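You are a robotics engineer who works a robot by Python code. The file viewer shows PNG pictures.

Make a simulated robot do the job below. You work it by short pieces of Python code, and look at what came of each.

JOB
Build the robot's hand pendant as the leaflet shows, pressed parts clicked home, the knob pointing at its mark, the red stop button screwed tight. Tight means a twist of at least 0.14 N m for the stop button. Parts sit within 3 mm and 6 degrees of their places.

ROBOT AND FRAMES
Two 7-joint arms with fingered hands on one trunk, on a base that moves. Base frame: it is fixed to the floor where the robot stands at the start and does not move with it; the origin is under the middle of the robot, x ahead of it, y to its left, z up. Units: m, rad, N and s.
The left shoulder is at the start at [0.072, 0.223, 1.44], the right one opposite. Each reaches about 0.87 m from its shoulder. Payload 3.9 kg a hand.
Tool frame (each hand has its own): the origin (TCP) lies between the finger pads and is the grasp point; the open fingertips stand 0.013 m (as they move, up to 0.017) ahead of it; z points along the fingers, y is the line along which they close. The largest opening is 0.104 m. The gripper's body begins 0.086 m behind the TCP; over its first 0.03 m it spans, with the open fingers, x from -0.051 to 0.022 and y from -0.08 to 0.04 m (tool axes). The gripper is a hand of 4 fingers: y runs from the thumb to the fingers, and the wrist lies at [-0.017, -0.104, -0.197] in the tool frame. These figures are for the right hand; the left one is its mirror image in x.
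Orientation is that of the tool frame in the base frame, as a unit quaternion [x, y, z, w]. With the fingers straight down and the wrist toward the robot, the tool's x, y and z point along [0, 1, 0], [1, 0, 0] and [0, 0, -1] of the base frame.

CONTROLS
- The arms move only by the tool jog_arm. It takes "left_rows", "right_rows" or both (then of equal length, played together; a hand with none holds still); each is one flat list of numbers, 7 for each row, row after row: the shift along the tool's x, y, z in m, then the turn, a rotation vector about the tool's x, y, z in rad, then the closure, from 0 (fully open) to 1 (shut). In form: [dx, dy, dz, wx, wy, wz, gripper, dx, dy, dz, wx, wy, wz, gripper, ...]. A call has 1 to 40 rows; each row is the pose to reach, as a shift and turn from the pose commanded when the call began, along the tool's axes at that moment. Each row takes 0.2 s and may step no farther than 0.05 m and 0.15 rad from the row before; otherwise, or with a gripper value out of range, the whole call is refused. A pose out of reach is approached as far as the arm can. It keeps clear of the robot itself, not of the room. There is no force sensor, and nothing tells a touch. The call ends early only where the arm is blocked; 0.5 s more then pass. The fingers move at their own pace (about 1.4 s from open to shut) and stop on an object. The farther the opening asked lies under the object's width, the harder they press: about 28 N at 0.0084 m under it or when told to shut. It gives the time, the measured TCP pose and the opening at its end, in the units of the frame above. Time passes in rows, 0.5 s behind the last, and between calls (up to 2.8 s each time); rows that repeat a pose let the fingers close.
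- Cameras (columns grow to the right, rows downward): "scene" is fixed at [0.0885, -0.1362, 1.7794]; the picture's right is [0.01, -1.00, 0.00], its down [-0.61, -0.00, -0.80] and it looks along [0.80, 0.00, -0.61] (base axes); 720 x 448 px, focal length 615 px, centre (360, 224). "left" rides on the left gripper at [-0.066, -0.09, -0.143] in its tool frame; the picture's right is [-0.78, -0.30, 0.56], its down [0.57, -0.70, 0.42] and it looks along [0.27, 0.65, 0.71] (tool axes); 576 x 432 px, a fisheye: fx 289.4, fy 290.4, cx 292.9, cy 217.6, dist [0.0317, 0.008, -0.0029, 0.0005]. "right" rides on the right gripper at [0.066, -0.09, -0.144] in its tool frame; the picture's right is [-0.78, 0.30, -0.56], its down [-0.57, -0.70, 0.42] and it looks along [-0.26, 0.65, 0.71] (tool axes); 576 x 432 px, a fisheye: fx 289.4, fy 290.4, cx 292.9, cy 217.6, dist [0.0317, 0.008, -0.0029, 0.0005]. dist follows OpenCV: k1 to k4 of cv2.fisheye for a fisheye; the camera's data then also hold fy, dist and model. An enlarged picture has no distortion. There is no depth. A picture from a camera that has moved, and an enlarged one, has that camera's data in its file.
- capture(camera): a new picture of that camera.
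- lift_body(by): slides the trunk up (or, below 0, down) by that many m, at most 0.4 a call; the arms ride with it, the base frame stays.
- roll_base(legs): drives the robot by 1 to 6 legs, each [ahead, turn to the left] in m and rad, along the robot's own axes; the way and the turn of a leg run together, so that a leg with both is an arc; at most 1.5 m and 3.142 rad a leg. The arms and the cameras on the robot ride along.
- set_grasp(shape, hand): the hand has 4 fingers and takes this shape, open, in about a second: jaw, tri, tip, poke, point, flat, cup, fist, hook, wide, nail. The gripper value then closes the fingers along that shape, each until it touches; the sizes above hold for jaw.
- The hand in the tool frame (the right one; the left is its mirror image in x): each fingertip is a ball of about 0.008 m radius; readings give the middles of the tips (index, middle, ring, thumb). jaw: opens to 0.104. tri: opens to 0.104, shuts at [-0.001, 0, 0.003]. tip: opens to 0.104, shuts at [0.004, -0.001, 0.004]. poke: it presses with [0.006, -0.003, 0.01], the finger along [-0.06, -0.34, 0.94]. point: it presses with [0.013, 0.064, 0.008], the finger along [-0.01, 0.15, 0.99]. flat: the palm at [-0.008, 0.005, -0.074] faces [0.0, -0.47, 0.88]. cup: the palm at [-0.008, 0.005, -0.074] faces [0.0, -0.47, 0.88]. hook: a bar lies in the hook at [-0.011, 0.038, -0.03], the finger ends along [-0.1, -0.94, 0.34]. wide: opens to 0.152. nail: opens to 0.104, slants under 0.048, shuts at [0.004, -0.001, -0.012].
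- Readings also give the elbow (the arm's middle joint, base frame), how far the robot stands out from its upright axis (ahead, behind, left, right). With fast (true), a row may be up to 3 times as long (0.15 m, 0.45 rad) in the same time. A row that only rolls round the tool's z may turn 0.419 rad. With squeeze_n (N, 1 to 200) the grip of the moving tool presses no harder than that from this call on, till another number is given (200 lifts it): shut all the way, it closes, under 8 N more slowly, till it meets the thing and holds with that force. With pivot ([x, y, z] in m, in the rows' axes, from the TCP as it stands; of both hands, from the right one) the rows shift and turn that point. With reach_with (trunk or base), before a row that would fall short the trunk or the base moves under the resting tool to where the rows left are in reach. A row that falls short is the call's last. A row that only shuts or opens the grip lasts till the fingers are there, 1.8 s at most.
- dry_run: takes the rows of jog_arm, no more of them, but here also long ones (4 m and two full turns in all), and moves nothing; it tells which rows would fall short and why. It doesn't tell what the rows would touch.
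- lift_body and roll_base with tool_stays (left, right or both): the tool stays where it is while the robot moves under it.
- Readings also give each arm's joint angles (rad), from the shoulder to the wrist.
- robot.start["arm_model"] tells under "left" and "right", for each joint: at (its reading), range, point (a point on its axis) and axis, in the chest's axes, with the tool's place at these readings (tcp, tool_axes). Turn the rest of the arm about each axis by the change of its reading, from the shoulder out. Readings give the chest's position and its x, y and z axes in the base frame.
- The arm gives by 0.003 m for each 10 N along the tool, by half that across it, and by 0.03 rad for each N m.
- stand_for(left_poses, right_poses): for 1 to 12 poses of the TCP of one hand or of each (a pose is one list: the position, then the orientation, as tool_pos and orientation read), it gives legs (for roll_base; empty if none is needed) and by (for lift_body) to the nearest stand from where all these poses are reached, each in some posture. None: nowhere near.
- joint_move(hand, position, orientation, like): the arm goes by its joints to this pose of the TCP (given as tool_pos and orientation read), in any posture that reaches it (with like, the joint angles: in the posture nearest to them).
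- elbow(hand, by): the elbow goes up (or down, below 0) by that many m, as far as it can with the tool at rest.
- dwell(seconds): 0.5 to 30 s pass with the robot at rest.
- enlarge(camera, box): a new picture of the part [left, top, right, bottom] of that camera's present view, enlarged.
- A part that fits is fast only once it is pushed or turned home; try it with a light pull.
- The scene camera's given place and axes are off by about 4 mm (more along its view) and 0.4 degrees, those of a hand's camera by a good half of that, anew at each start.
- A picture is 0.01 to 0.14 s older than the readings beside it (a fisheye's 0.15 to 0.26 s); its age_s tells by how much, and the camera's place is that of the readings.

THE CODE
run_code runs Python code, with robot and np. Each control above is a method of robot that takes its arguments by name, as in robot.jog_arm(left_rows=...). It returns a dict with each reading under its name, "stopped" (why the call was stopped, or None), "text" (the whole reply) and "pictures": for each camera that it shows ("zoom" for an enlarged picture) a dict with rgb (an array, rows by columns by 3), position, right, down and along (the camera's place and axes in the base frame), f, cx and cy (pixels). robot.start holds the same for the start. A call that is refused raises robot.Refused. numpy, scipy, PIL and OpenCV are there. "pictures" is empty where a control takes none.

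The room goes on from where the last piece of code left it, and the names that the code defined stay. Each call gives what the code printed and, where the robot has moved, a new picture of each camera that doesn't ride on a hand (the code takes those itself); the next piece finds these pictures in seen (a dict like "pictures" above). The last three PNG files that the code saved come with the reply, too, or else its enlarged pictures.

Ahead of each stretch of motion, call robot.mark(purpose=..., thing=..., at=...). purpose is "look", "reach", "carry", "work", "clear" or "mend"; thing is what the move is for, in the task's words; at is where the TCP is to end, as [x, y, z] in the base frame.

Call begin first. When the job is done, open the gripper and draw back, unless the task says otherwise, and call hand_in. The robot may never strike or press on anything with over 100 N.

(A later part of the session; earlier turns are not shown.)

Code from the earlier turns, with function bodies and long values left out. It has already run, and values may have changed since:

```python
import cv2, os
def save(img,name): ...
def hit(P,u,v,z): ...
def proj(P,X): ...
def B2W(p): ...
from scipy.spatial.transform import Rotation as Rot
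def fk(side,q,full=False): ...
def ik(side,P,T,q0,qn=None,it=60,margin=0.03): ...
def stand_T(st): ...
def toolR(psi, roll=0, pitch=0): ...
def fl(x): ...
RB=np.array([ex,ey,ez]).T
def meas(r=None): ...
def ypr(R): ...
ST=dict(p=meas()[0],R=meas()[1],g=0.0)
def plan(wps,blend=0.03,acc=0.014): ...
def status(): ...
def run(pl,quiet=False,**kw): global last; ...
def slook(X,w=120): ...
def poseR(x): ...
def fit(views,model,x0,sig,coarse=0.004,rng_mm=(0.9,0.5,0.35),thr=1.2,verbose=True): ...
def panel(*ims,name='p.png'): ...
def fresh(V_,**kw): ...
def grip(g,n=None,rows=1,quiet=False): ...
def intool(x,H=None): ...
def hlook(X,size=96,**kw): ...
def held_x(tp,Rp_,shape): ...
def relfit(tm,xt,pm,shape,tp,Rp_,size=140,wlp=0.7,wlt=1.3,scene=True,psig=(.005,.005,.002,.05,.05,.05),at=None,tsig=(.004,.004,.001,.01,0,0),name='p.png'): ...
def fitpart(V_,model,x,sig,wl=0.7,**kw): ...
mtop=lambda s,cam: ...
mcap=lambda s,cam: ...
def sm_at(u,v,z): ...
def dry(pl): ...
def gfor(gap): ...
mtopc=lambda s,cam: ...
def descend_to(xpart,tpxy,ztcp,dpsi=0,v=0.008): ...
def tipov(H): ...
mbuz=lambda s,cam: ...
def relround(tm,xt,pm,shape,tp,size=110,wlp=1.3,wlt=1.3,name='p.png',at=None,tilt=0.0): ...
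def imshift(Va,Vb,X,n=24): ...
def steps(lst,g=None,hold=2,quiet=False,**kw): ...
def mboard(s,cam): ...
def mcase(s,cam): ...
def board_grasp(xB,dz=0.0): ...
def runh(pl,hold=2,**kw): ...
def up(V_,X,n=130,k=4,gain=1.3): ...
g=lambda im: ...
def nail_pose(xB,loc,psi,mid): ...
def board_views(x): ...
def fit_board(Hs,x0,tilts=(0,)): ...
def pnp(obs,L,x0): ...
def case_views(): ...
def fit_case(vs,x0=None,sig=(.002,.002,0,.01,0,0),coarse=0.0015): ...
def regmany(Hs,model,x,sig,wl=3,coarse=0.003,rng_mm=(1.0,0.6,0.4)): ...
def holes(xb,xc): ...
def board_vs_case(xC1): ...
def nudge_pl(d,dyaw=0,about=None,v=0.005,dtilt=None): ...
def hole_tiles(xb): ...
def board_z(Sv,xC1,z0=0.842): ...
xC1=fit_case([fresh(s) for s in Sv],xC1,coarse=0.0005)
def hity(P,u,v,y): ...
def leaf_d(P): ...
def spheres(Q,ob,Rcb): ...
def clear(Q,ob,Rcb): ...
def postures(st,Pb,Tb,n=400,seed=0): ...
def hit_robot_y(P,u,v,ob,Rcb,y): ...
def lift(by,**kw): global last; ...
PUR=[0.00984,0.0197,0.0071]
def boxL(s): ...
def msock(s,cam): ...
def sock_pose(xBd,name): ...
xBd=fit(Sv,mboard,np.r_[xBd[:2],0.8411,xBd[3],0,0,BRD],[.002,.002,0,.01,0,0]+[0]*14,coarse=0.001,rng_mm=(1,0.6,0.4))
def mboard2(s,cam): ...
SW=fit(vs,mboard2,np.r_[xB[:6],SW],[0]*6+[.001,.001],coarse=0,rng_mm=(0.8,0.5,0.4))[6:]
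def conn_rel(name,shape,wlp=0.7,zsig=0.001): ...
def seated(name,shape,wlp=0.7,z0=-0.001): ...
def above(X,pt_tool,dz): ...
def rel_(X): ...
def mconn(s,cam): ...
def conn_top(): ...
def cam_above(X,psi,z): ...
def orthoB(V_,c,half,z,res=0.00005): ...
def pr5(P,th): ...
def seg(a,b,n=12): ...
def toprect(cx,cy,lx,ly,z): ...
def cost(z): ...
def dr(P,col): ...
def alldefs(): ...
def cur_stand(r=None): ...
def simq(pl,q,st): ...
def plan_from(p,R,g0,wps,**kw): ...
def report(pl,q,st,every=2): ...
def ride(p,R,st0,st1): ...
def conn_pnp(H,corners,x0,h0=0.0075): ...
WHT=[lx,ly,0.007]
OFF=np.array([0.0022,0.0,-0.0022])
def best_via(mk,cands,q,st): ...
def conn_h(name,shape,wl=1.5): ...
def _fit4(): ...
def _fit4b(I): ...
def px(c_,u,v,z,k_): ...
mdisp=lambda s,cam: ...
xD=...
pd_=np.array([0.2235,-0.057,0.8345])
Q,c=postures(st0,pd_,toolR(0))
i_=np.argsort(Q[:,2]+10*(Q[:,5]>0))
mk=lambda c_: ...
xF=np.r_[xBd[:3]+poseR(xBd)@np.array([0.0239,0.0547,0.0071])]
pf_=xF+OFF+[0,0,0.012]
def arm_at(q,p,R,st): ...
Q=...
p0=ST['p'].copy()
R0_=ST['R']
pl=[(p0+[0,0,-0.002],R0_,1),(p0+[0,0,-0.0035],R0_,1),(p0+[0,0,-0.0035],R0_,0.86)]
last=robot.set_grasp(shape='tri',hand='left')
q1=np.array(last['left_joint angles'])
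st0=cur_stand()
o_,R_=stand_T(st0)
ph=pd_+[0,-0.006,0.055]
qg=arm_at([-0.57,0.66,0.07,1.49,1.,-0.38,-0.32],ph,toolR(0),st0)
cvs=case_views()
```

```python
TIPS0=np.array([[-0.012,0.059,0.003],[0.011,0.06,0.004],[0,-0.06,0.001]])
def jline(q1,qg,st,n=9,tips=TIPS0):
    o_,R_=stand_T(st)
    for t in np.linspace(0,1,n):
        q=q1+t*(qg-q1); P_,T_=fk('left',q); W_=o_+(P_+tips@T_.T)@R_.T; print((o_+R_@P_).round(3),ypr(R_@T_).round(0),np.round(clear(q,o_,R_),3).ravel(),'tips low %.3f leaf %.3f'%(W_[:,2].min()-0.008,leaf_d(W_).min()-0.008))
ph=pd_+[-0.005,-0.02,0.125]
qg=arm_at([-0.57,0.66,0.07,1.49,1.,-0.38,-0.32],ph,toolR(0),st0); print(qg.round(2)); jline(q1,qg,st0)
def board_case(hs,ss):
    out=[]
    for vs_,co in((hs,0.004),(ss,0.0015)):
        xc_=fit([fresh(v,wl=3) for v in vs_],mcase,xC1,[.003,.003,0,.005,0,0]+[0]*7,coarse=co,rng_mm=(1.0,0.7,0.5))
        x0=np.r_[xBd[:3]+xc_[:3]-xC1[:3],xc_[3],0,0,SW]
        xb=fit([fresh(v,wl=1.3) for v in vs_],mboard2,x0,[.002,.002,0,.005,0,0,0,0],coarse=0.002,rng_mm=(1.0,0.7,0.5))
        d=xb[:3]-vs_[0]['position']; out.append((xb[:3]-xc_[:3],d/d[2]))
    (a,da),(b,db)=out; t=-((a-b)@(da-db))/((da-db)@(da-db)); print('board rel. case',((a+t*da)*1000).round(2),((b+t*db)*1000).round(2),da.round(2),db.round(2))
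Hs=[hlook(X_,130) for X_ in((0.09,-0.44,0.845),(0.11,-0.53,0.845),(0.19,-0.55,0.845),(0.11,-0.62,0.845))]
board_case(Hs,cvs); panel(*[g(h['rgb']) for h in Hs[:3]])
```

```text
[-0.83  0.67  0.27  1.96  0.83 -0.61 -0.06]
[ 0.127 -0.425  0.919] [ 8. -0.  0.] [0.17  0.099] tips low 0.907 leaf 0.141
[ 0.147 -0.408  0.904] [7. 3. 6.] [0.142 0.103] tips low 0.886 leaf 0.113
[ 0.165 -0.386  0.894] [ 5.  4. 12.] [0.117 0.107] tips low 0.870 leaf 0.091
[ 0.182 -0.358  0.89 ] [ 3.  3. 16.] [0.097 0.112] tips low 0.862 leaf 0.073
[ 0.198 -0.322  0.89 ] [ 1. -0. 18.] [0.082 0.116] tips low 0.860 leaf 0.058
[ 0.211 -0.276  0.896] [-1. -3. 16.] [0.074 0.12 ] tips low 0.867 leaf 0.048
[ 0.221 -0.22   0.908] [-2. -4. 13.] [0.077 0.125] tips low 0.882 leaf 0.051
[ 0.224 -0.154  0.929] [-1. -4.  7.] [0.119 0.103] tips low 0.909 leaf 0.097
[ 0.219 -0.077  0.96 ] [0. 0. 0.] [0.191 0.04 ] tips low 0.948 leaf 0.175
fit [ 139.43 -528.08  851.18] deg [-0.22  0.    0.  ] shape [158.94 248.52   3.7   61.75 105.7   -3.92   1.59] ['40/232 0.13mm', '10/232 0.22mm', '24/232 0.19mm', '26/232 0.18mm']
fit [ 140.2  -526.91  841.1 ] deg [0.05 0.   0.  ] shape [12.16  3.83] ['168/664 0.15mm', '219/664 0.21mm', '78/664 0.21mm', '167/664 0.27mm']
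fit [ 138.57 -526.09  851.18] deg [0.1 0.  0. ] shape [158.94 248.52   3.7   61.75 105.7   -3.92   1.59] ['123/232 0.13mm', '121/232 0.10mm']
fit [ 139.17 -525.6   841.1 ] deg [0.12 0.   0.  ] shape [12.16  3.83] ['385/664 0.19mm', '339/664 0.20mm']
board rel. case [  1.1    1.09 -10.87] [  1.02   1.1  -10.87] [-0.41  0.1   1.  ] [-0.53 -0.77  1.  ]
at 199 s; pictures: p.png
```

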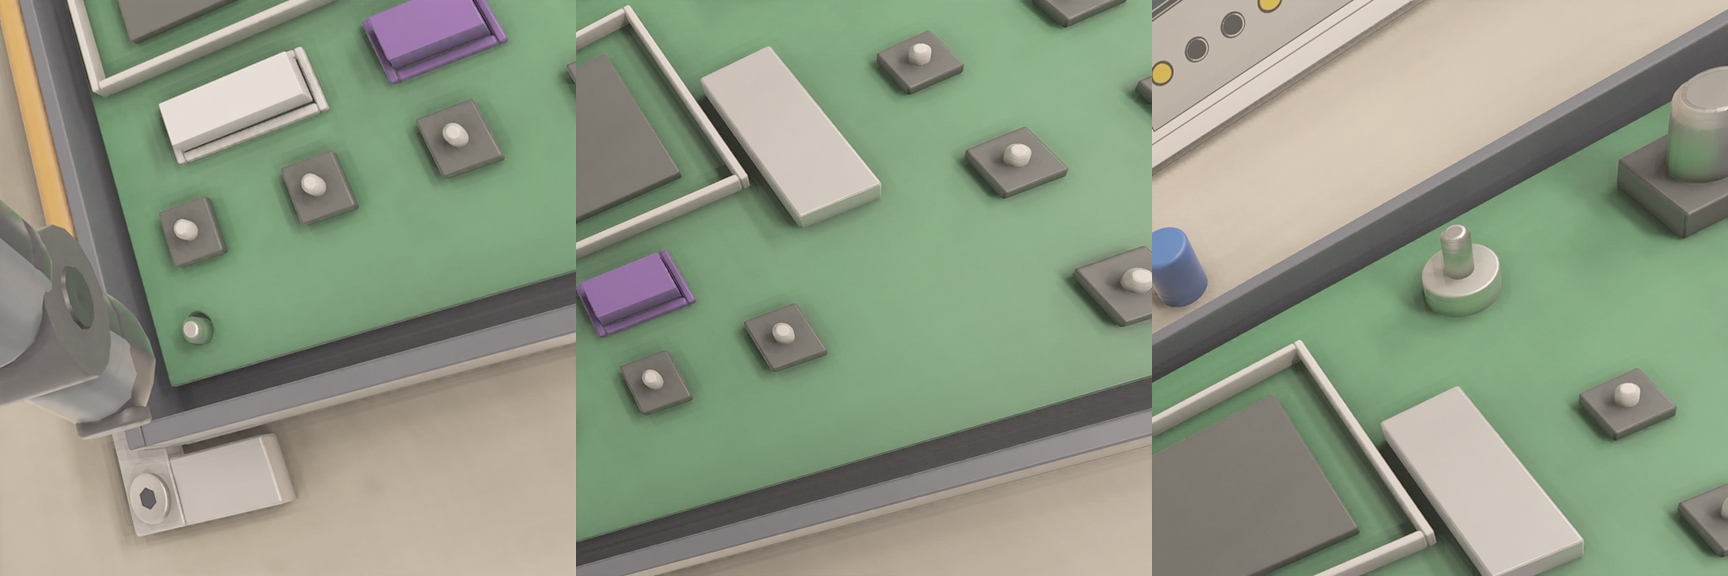

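```python
xBd[:4]=[0.1392,-0.5256,0.8411,np.radians(0.11)]; xC1[:2]=[0.1386,-0.5261]
ph=pd_+[-0.005,-0.02,0.145]
qg=arm_at([-0.57,0.66,0.07,1.49,1.,-0.38,-0.32],ph,toolR(0),st0); print(qg.round(2)); jline(q1,qg,st0,n=7)
robot.mark(purpose='reach',thing='display',at=fl(B2W(pd_)))
def jmove(p,R,like):
    global last
    last=robot.joint_move(hand='left',position=fl(B2W(p)),orientation=fl(Rot.from_matrix(RB@R).as_quat()),like=fl(like))
    if last['stopped']: print('!!',last['text'][:400])
    ST['p']=np.array(p,float); ST['R']=R; status()
jmove(ph,toolR(0),qg)
q1=np.array(last['left_joint angles'])
pl=plan([(pd_+[0,0,0.03],toolR(0.4),gfor(0.067),0.035)]); report(pl,q1,st0,0)
runh(pl)
Hs=[hlook(xD[:3]+[0,-0.03,0],170),hlook(xD[:3]+[0,0.035,0],130)]
xD3=fit(Hs,mdisp,np.r_[0.2245,-0.054,0.8315,xD[3],0,0,xD[6:]],[.005,.005,0,.02,0,0,0,0,0,0],coarse=0.004,rng_mm=(1.5,0.8,0.5))
xD4=fit([fresh(h) for h in Hs],mdisp,xD3,[.005,.005,.005,.02,0,0,0,0,0,0],coarse=0,rng_mm=(1.5,0.8,0.5))
print(intool(xD3)[0]*1000,intool(xD4)[0]*1000); panel(*Hs)
```

```text
[-0.86  0.68  0.31  2.01  0.84 -0.64 -0.03]
[ 0.127 -0.425  0.919] [ 8. -0.  0.] [0.17  0.099] tips low 0.907 leaf 0.141
[ 0.153 -0.401  0.902] [7. 4. 8.] [0.135 0.104] tips low 0.882 leaf 0.106
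[ 0.176 -0.367  0.895] [ 4.  3. 15.] [0.106 0.109] tips low 0.869 leaf 0.081
[ 0.197 -0.32   0.898] [ 2. -0. 18.] [0.087 0.114] tips low 0.868 leaf 0.062
[ 0.214 -0.256  0.91 ] [-1. -4. 16.] [0.079 0.119] tips low 0.882 leaf 0.053
[ 0.223 -0.175  0.936] [-1. -4.  9.] [0.109 0.123] tips low 0.914 leaf 0.085
[ 0.219 -0.077  0.98 ] [0. 0. 0.] [0.198 0.04 ] tips low 0.968 leaf 0.180
t 202.3 stop None | meas [219.1 -76.5 980.1] [-0.  -0.1  0.1] | cmd [218.5 -77.  979.5] [0. 0. 0.] | gap 0.1039 | elbow [-0.204 -0.149  1.294] chest z 1.4388 
  q [-0.86, 0.684, 0.304, 2.012, 0.843, -0.632, -0.033] tips [[-12.2, 57.6, 3.6], [10.9, 59.8, 4.3], [29.8, -7.1, -54.1], [0.3, -60.4, 0.7]]
rows 6 min leaf 0.183 wall 0.022 margin 0.31 maxerr 0.0000 maxdq 0.10 end [-0.64  0.67  0.11  1.6   0.93 -0.43 -0.22]
t 204.3 stop None | meas [224.  -55.1 865.7] [ 0.2 -0.1  0. ] | cmd [223.5 -57.  864.5] [0.4 0.  0. ] | gap 0.0684 | elbow [-0.153 -0.151  1.254] chest z 1.4389 
  q [-0.635, 0.679, 0.108, 1.6, 0.934, -0.426, -0.216] tips [[-11.6, 41.1, 4.0], [10.6, 41.8, 3.9], [29.8, -7.1, -54.1], [0.4, -43.0, 2.7]]
fit [224.26 -52.74 831.5 ] deg [0.11 0.   0.  ] shape [ 57.22 109.53  47.97  99.44] ['76/128 0.14mm', '28/128 0.11mm']
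fit [224.78 -52.65 830.62] deg [0.19 0.   0.  ] shape [ 57.22 109.53  47.97  99.44] ['75/128 0.08mm', '27/128 0.08mm']
[ 2.4004  0.2604 34.1953] [ 2.4866  0.7845 35.0705]
at 204 s; pictures: scene, p.png
```

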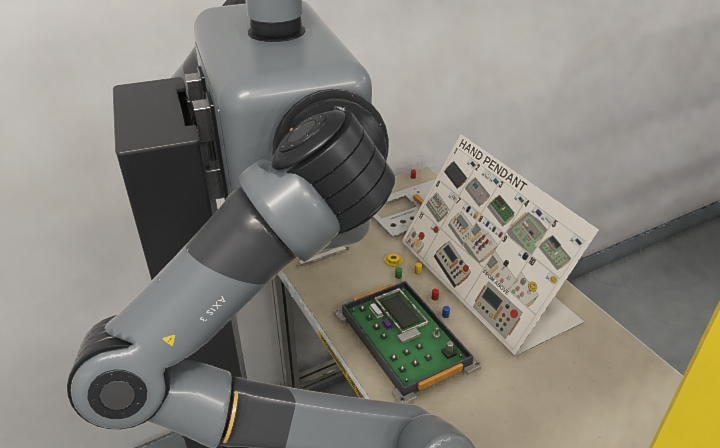

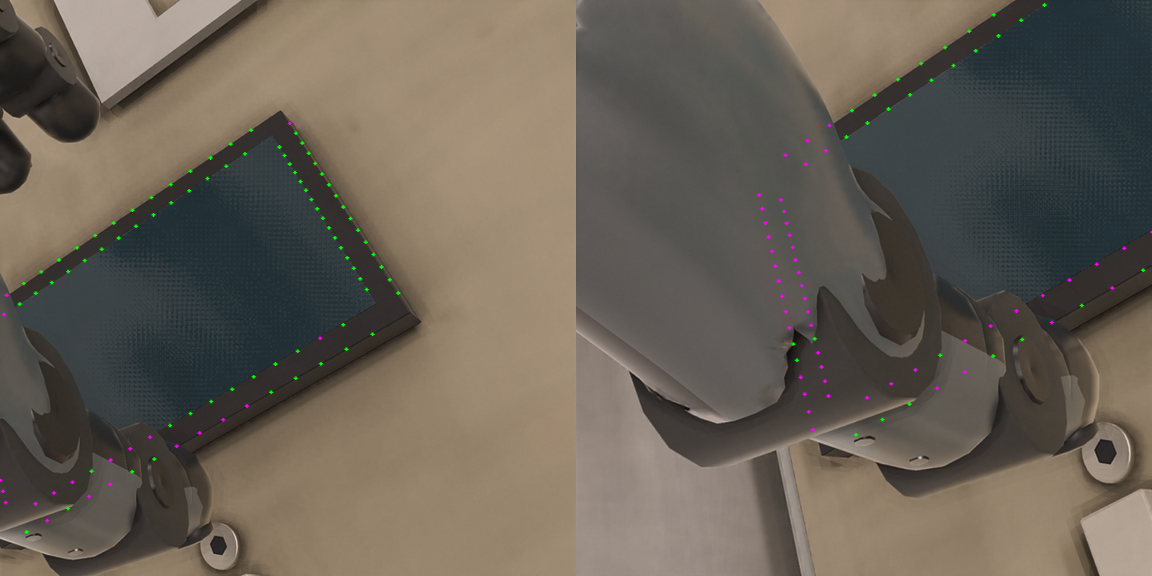

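```python
pm,Rm=meas(); Rn=toolR(0.4,0,-0.9)
want=np.r_[xD4[:2]-(Rn@np.array([0.001,-0.0008,0]))[:2],0.8336]
t=ST['p']+(want-pm)+[0,0,0.0003]; mid=t.copy(); mid[2]+=0.016
runh(plan([(mid,Rn,ST['g'],0.012),(t,Rn,ST['g'],0.006)]),hold=1)
p,R=meas(); print('ball bottoms',[round((p+R@np.array(t_))[2]*1000-8,1) for t_ in np.array(last['left_fingertips'])[[0,1,3]]])
Hs=[hlook(xD[:3]+[0,-0.03,0],190)]
xD5=fit(Hs,mdisp,xD4,[.003,.003,.003,.02,0,0,0,0,0,0],coarse=0.002,rng_mm=(1.5,0.8,0.5)); print(intool(xD5)[0]*1000)
panel(Hs[0],g(hlook(p+R@np.array([-0.005,0.036,0.004]),70)['rgb']),g(hlook(p+R@np.array([0,-0.036,0.004]),90)['rgb']))
```

```text
t 205.6 stop None | meas [224.8 -53.8 833.2] [ 0.3  0.1 -0.6] | cmd [225.1 -55.6 832.7] [ 0.4  0.  -0.9] | gap 0.0693 | elbow [-0.135 -0.156  1.243] chest z 1.439 
  q [-0.567, 0.679, 0.045, 1.477, 1.0, -0.349, -0.295] tips [[-11.3, 41.8, 3.7], [11.7, 41.8, 4.3], [29.8, -7.1, -54.1], [0.4, -44.0, 3.1]]
ball bottoms [np.float64(821.9), np.float64(821.4), np.float64(821.6)]
fit [226.26 -53.67 829.86] deg [0.35 0.   0.  ] shape [ 57.22 109.53  47.97  99.44] ['48/128 0.12mm']
[0.1307 1.3876 3.3512]
at 206 s; pictures: scene, p.png
```

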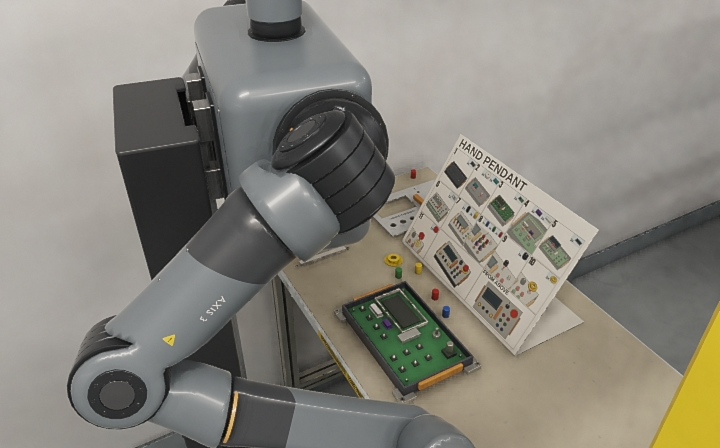

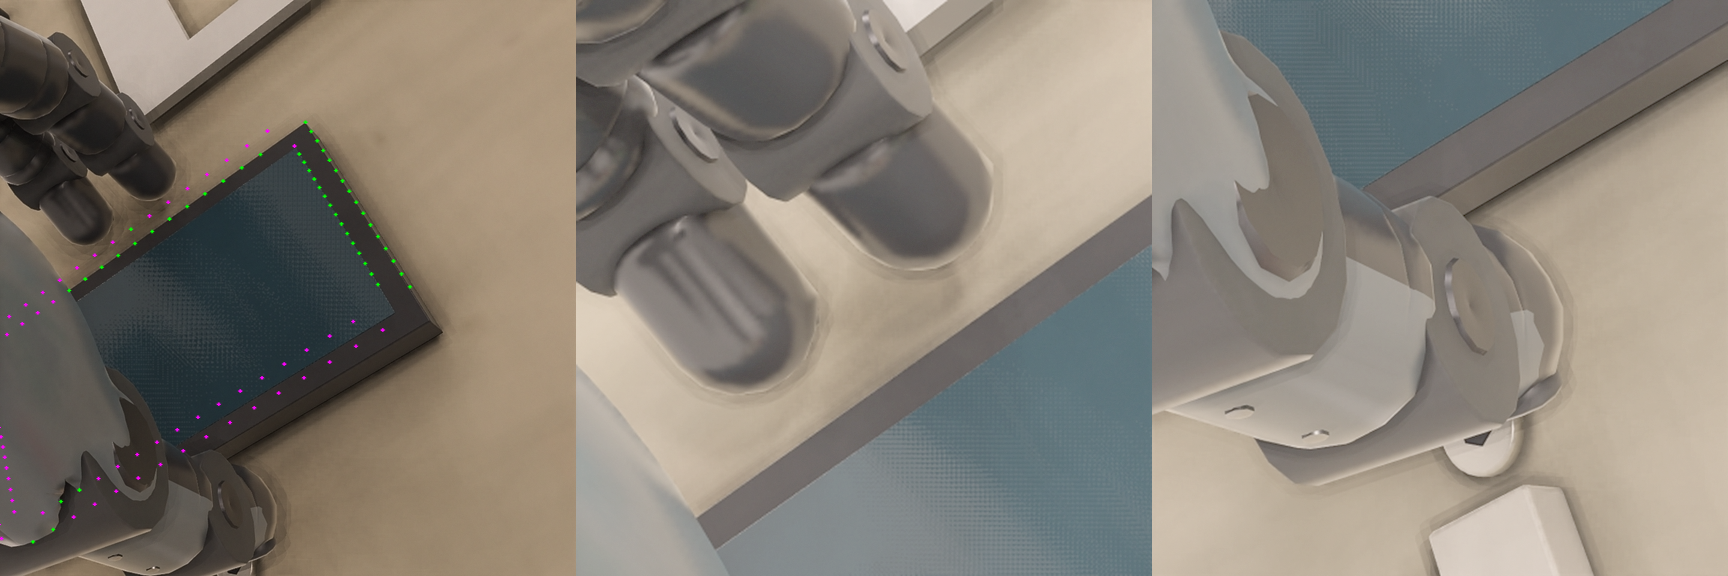

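```python
h_=fresh(Hs[0],wl=2.5); x0_=xD4.copy(); x0_[0]-=0.002
xD5=fit([h_],mdisp,x0_,[.003,.003,.003,.02,0,0,0,0,0,0],coarse=0.002,rng_mm=(1.5,0.8,0.5)); print(intool(xD5)[0]*1000)
steps([[-0.5,0,-0.5]],hold=0,quiet=True)
grip(1.0,12)
robot.mark(purpose='carry',thing='display',at=fl(B2W(pf_)))
steps([[0,0,2],[0,0,7],[0,0,14]],hold=2)
p,R=meas(); h2_=hlook(p+R@np.array([-0.03,0,0.002]),190); h2_['wl']=2.5
xD6=fit([h2_],mdisp,np.r_[p+R@np.array([0.001,-0.003,0.002]),0.005,0,0,xD[6:]],[.003,.003,.002,.03,.03,.03,0,0,0,0],coarse=0.003,rng_mm=(1.5,0.8,0.5)); print(intool(xD6)[0]*1000)
panel(h_,h2_)
```

```text
fit [224.2  -53.29 826.87] deg [0.08 0.   0.  ] shape [ 57.22 109.53  47.97  99.44] ['70/128 0.09mm']
[ 0.5217 -0.6983  6.3224]
t 207.3 stop None | meas [223.5 -55.5 832.7] [ 0.3 -0.  -0.9] | cmd [224.6 -55.6 832.2] [ 0.4  0.  -0.9] | gap 0.053 | elbow [-0.135 -0.152  1.246] chest z 1.4397 
  q [-0.569, 0.684, 0.04, 1.473, 1.021, -0.34, -0.307] tips [[-9.9, 33.9, 4.0], [10.3, 33.7, 3.7], [30.2, -6.4, -55.7], [0.4, -35.8, 3.2]]
t 208.4 stop None | meas [225.  -55.6 846.9] [ 0.3 -0.1 -0.9] | cmd [224.6 -55.6 846.2] [ 0.4  0.  -0.9] | gap 0.0524 | elbow [-0.142 -0.153  1.249] chest z 1.4402 
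  q [-0.6, 0.682, 0.068, 1.529, 0.986, -0.363, -0.271] tips [[-9.9, 33.9, 4.0], [10.3, 33.7, 3.7], [29.5, -4.9, -64.0], [0.4, -35.8, 3.2]]
fit [224.35 -53.98 844.62] deg [ 0.6  -0.94 -0.29] shape [ 57.22 109.53  47.97  99.44] ['69/128 0.08mm']
[ 1.636  -0.6575  2.2697]
at 208 s; pictures: scene, p.png
```

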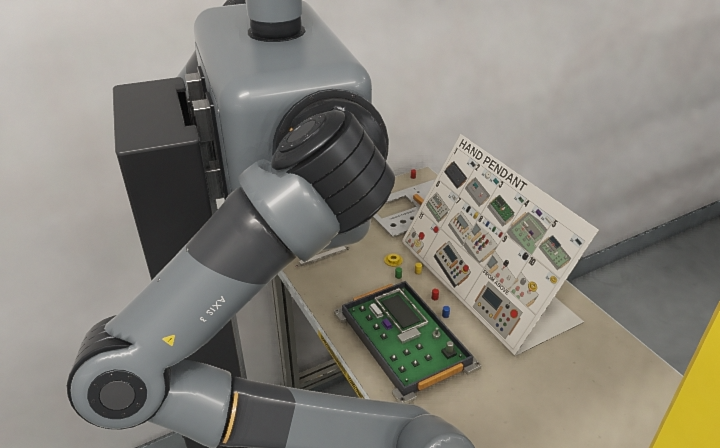

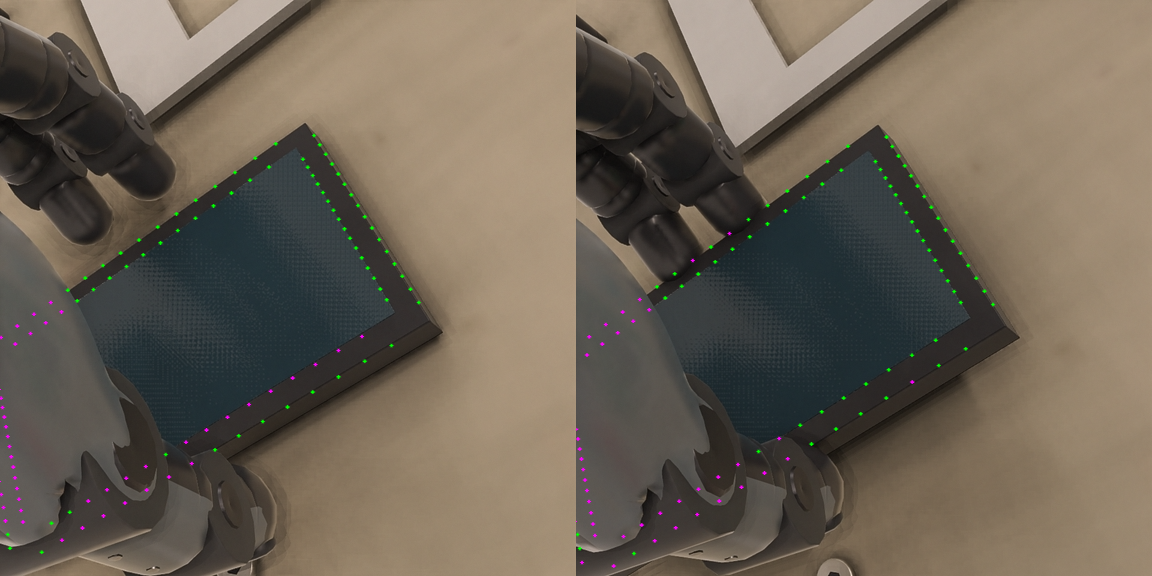

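```python
tp,Rp_=intool(xD6); DSP=xD[6:].copy()
Rt=toolR(0.4-0.45+0.1,0,-0.9)
xF=np.r_[xBd[:3]+poseR(xBd)@np.array([0.0239,0.0547,0.0071]),xBd[3],0,0]
OFF=np.array([0.001,-0.001,-0.0015])
pt=xF[:3]+OFF+[0,0,0.010+0.006]-Rt@tp; print(pt)
q1=np.array(last['left_joint angles'])
pl=plan([(ST['p']+[-0.003,-0.01,0.045],ST['R'],1,0.025),(pt+[0,0.01,0.03],Rt,1,0.035),(pt,Rt,1,0.012)],acc=0.008)
report(pl,q1,st0,0); print(dry(pl))
runh(pl)
def disp_rel():
    x0=held_x(tp,Rp_,DSP); xb_=np.r_[xBd[:6],SW]
    Hs=[hlook(x0[:3]+[0,-0.035,0],170),hlook(x0[:3]+[-0.05,-0.05,-0.008],170)]
    Hr,T=regmany(Hs,mboard2,xb_,(.003,.003,.001,.004,.003,.003),wl=1.3,coarse=0.004,rng_mm=(1.0,0.6,0.4,0.3))
    Sr,_=regmany([slook(x0[:3]+[-0.01,-0.02,0])],mboard2,xb_,(.001,.001,0,.002,0,0),wl=1.3,coarse=0.001)
    H,S=Hr[0],Sr[0]; x0=T(x0)
    a=fitpart(H,mdisp,x0,[.003,.003,0,.03,.005,.005],wl=2.5,coarse=0.002)
    b=fitpart(S,mdisp,a,[.003,.003,0,.02,0,0],wl=2.5,coarse=0.002,rng_mm=(0.8,0.5))
    print('rel hand',((a[:3]-xF[:3])*1000).round(2),'yaw',np.degrees(a[3]-xF[3]).round(2),'scene',((b[:3]-xF[:3])*1000).round(2),np.degrees(b[3]-xF[3]).round(2))
    panel(H,Hr[1],S); return a,b,H,S
a,b,H,S=disp_rel()
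```

```text
[ 0.1646 -0.4735  0.865 ]
rows 19 min leaf 0.095 wall 0.022 margin 0.03 maxerr 0.0013 maxdq 0.14 end [-0.92 -0.37 -0.37  1.78 -0.76 -0.39  0.4 ]
every row is in reach
t 212.7 stop None | meas [ 164.7 -473.5  865.8] [-0.2 -0.2 -0.8] | cmd [ 164.6 -473.5  865. ] [ 0.1 -0.  -0.9] | gap 0.0522 | elbow [-0.212 -0.302  1.206] chest z 1.4399 
  q [-0.705, 0.169, -0.609, 1.775, -0.871, -0.653, 1.096] tips [[-9.9, 33.9, 4.0], [10.3, 33.7, 3.7], [29.5, -4.9, -64.0], [0.4, -35.8, 3.2]]
fit [ 139.7  -526.49  839.26] deg [-0.08 -0.22 -0.08] shape [12.16  3.83] ['103/664 0.12mm', '221/664 0.13mm']
fit [ 139.13 -525.67  841.1 ] deg [0.06 0.   0.  ] shape [12.16  3.83] ['331/664 0.21mm']
fit [ 162.24 -470.57  865.53] deg [ 0.36 -0.75  0.2 ] shape [ 57.22 109.53  47.97  99.44] ['64/128 0.11mm']
fit [ 160.61 -472.66  865.53] deg [ 0.31 -0.75  0.2 ] shape [ 57.22 109.53  47.97  99.44] ['85/128 0.18mm']
rel hand [-0.76  0.28 17.33] yaw 0.25 scene [-2.38 -1.81 17.33] 0.2
at 213 s; pictures: scene, p.png
```

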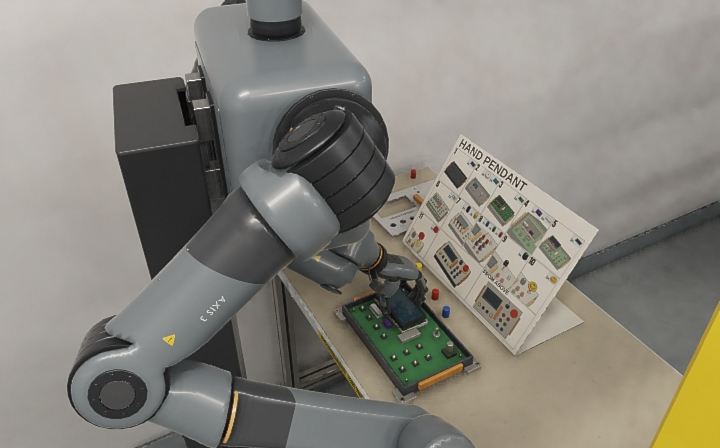

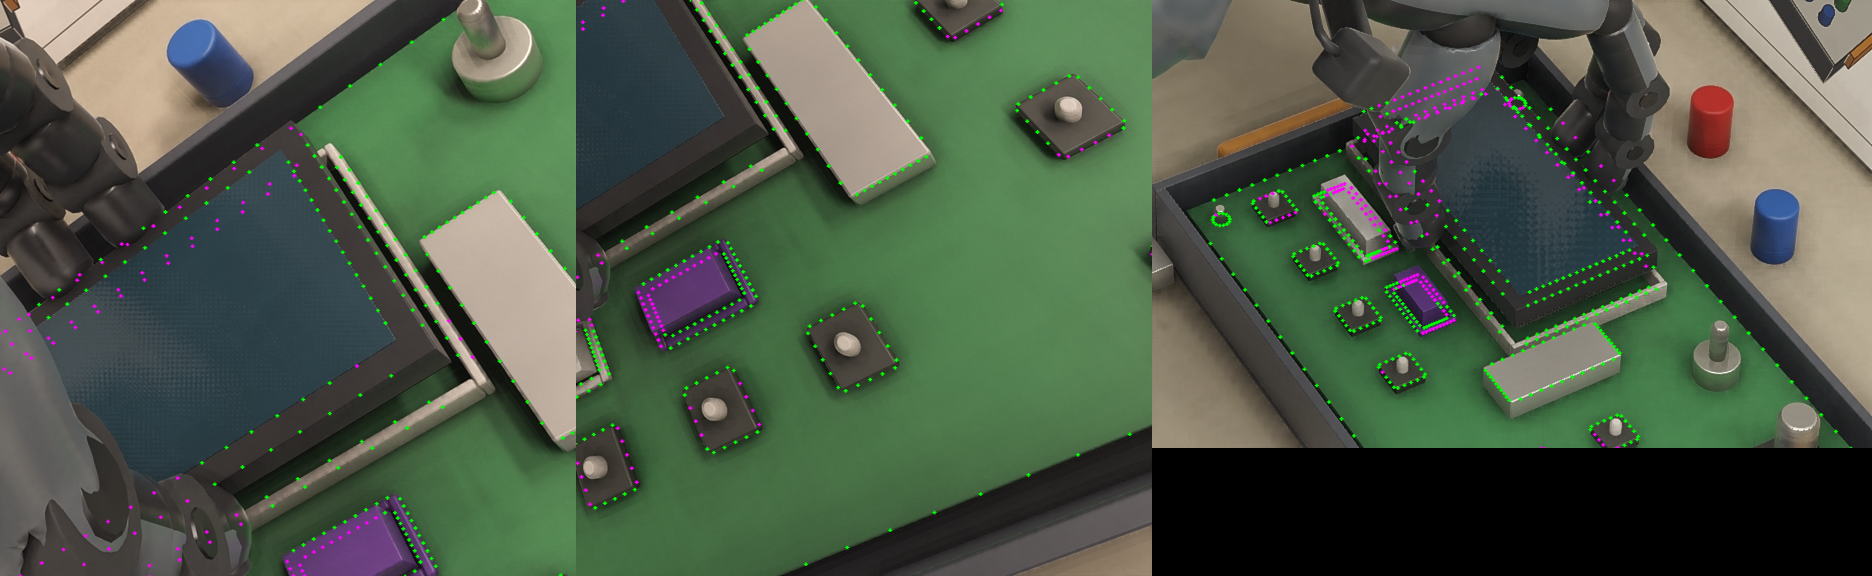

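```python
def ovz(V_,X,n=200,k_=4):
    u0=proj(V_,np.array(X)); x0=int(max(0,u0[0]-n/2)); y0=int(max(0,u0[1]-n*0.36))
    im=np.ascontiguousarray(g(cv2.resize(V_['rgb'][y0:y0+int(n*0.72),x0:x0+n],None,fx=k_,fy=k_,interpolation=cv2.INTER_CUBIC)))
    for u,good in V_.get('ov',[]):
        for p_,g_ in zip(u,good):
            if np.all(np.abs(p_)<5000): cv2.circle(im,(int(round((p_[0]-x0+0.5)*k_-0.5)),int(round((p_[1]-y0+0.5)*k_-0.5))),2,(0,255,0) if g_ else (255,0,255),-1,cv2.LINE_AA)
    return im
Xe=xF[:3]+[0,-0.055,0.008]
save(ovz(S,Xe,220,6),'a.png'); save(ovz(H,Xe,400,3),'b.png')
```

```text
at 213 s; pictures: a.png, b.png
```

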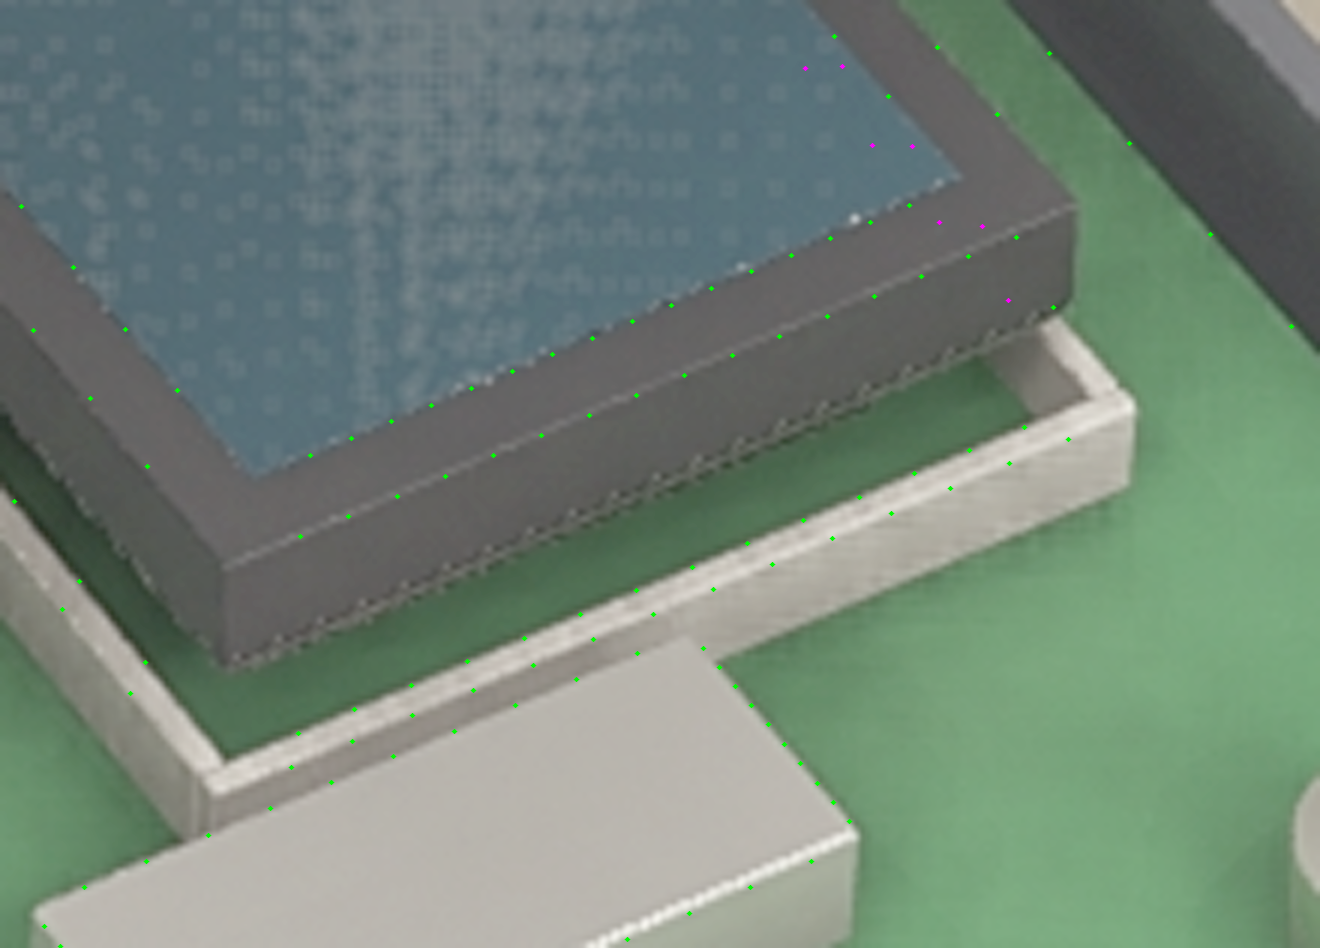

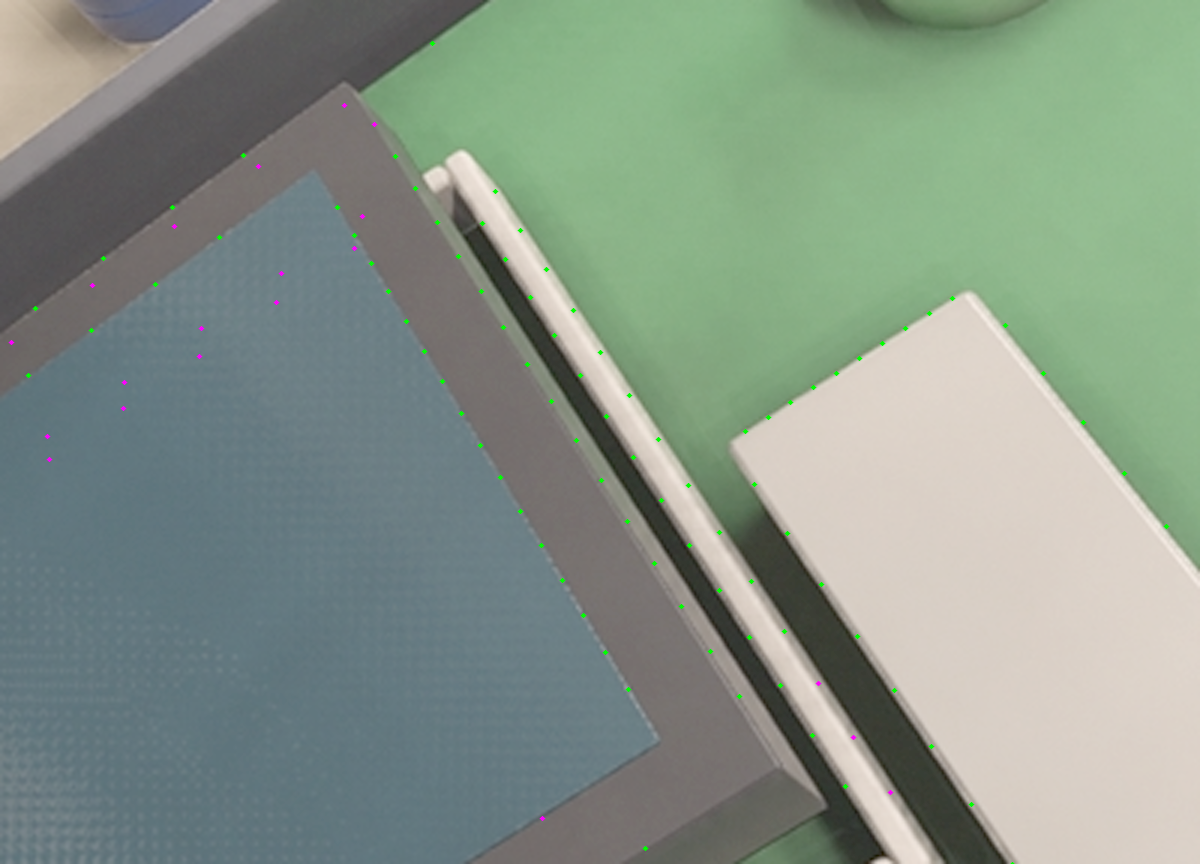

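```python
def cropx(V_,X,n,k_,u,v):
    u0=proj(V_,np.array(X)); x0=int(max(0,u0[0]-n/2)); y0=int(max(0,u0[1]-n*0.36)); return x0+(u+0.5)/k_-0.5,y0+(v+0.5)/k_-0.5
def tri2(Va,ua,Vb,ub):
    pa=hit(Va,ua[0],ua[1],0.85); pb=hit(Vb,ub[0],ub[1],0.85); da=pa-Va['position']; db=pb-Vb['position']; da/=da[2]; db/=db[2]
    t=-((pa-pb)@(da-db))/((da-db)@(da-db)); return (pa+pb+t*(da+db))/2,np.linalg.norm(pa-pb+t*(da-db)),da,db
for nm,us,uh in(('near top',(228,566),(778,766)),('far top',(1078,203),(346,83)),('near glass',(254,478),(659,741)),('far glass',(961,177),(314,170)),('near low',(228,660),(827,806)),('frame far outer',(1136,402),(462,149)),('block far',(858,832),(971,290))):
    X_,m_,da,db=tri2(S,cropx(S,Xe,220,6,*us),H,cropx(H,Xe,400,3,*uh)); print(nm,((X_-xF[:3])*1000).round(2),round(m_*1000,2),da.round(2),db.round(2))
x_=fit([fresh(H,wl=2.5),fresh(S,wl=2.5)],mdisp,np.r_[a[:2]+[0.001,0.0005],a[2]-0.002,a[3:]],[.003,.003,.005,.03,.02,.02,.001,0,.001,0],coarse=0,rng_mm=(1.5,1,0.6,0.4)); print((x_[:3]-xF[:3])*1000)
```

```text
near top [-28.19 -53.92  14.51] 1.51 [-0.54 -0.79  1.  ] [-0.43 -0.11  1.  ]
far top [ 28.38 -54.3   16.35] 1.92 [-0.6  -0.79  1.  ] [-0.83 -0.11  1.  ]
near glass [-23.42 -49.    14.7 ] 1.54 [-0.54 -0.79  1.  ] [-0.46 -0.14  1.  ]
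far glass [ 23.76 -49.31  16.27] 1.99 [-0.59 -0.8   1.  ] [-0.79 -0.14  1.  ]
near low [-28.38 -54.32   7.28] 1.0 [-0.53 -0.78  1.  ] [-0.4 -0.1  1. ]
frame far outer [ 31.09 -56.83   0.33] 0.22 [-0.59 -0.77  1.  ] [-0.75 -0.08  1.  ]
block far [ -2.22 -78.53   2.34] 0.17 [-0.56 -0.75  1.  ] [-0.55  0.06  1.  ]
fit [ 163.21 -471.23  864.17] deg [ 0.45 -0.3  -0.03] shape [ 57.79 109.53  48.    99.44] ['55/128 0.10mm', '45/128 0.20mm']
[ 0.2106 -0.3748 15.9745]
at 213 s; pictures: none, as the robot has not moved
```

```python
print(H['raw'].get('age_s'),H['raw'].keys())
r_=robot.capture(camera='left'); print({k_:v for k_,v in r_.items() if k_ in('time_s','left_tool_pos','left_orientation')},last['left_tool_pos'],r_['pictures']['left'].get('age_s'))
a,b,H,S=disp_rel()
```

```text
0.259 dict_keys(['position', 'right', 'down', 'along', 'f', 'cx', 'cy', 'age_s'])
{} [1.0156, -0.2183, 0.8658] 0.259
fit [ 139.7  -526.49  839.25] deg [-0.08 -0.21 -0.07] shape [12.16  3.83] ['103/664 0.12mm', '223/664 0.13mm']
fit [ 139.13 -525.67  841.1 ] deg [0.07 0.   0.  ] shape [12.16  3.83] ['330/664 0.22mm']
fit [ 162.24 -470.58  865.54] deg [ 0.36 -0.77  0.24] shape [ 57.22 109.53  47.97  99.44] ['65/128 0.11mm']
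fit [ 160.62 -472.68  865.54] deg [ 0.28 -0.77  0.24] shape [ 57.22 109.53  47.97  99.44] ['85/128 0.18mm']
rel hand [-0.75  0.28 17.34] yaw 0.25 scene [-2.37 -1.83 17.34] 0.17
at 213 s; pictures: p.png
```

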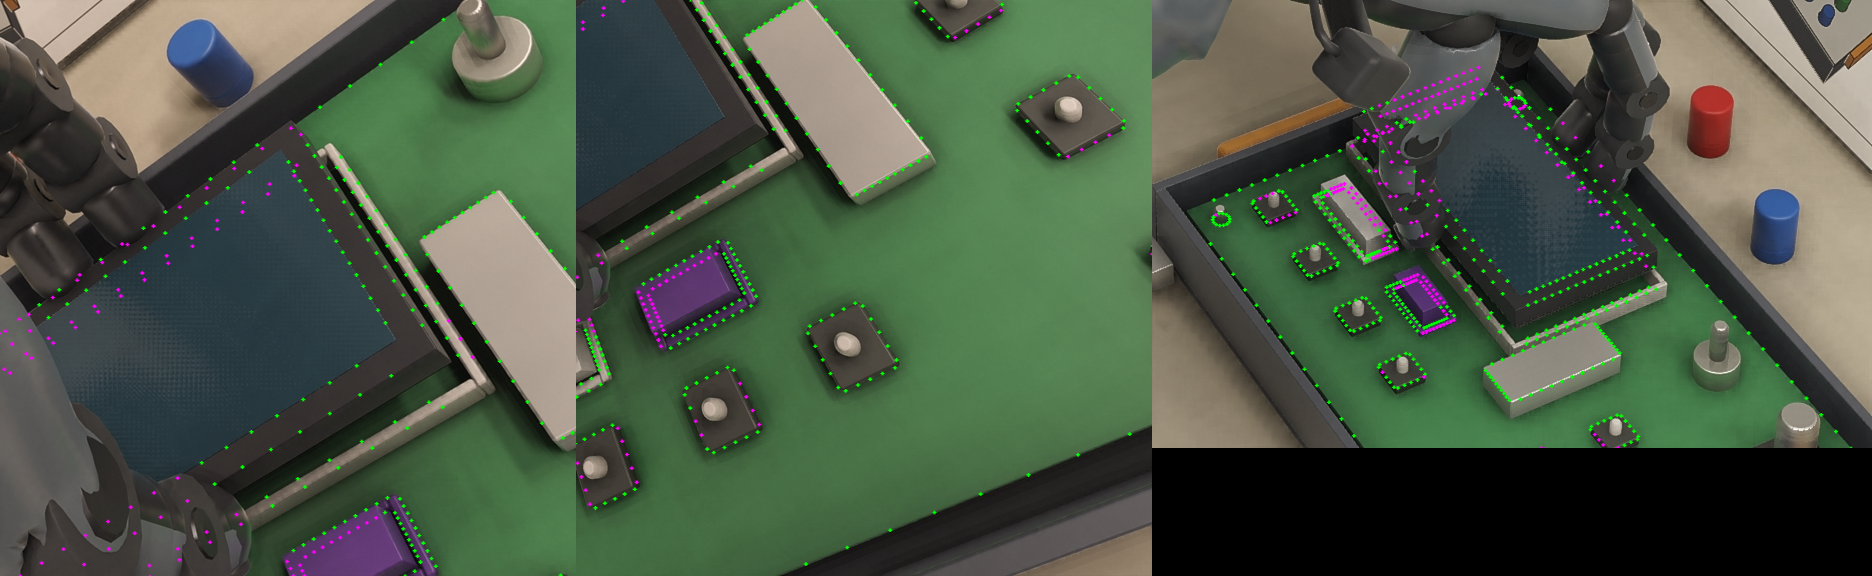

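```python
runh(nudge_pl([1.0,0.3,-4],dyaw=-0.2,about=tp,v=0.003),hold=3)
a,b,H,S=disp_rel()
x_=fit([fresh(H,wl=2.5),fresh(S,wl=2.5)],mdisp,np.r_[a[:2],a[2]-0.001,a[3:]],[.003,.003,.005,.03,.02,.02,0,0,0,0],coarse=0,rng_mm=(1.5,1,0.6,0.4)); print((x_[:3]-xF[:3])*1000)
save(ovz(S,Xe,220,6),'a.png'); save(ovz(H,Xe,400,3),'b.png')
```

```text
t 213.8 stop None | meas [ 165.8 -472.6  860.9] [-0.   0.1 -1. ] | cmd [ 165.6 -473.2  861. ] [-0.1 -0.  -0.9] | gap 0.0522 | elbow [-0.204 -0.285  1.204] chest z 1.4398 
  q [-0.667, 0.222, -0.642, 1.763, -0.876, -0.688, 1.166] tips [[-9.9, 33.9, 4.0], [10.3, 33.7, 3.7], [29.5, -4.9, -64.0], [0.4, -35.8, 3.2]]
fit [ 140.63 -525.95  839.79] deg [-0.09  0.16 -0.32] shape [12.16  3.83] ['117/664 0.12mm', '208/664 0.14mm']
fit [ 139.15 -525.67  841.1 ] deg [0.09 0.   0.  ] shape [12.16  3.83] ['324/664 0.21mm']
fit [ 163.58 -470.26  859.64] deg [ 0.37 -0.81 -0.29] shape [ 57.22 109.53  47.97  99.44] ['66/128 0.11mm']
fit [ 164.33 -470.2   859.64] deg [ 0.11 -0.81 -0.29] shape [ 57.22 109.53  47.97  99.44] ['87/128 0.19mm']
rel hand [ 0.58  0.59 11.44] yaw 0.26 scene [ 1.33  0.66 11.44] -0.0
fit [ 163.97 -470.2   859.97] deg [ 0.02 -0.31 -0.45] shape [ 57.22 109.53  47.97  99.44] ['55/128 0.15mm', '87/128 0.24mm']
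[ 0.9706  0.6534 11.7717]
at 214 s; pictures: scene, p.png, a.png, b.png
```

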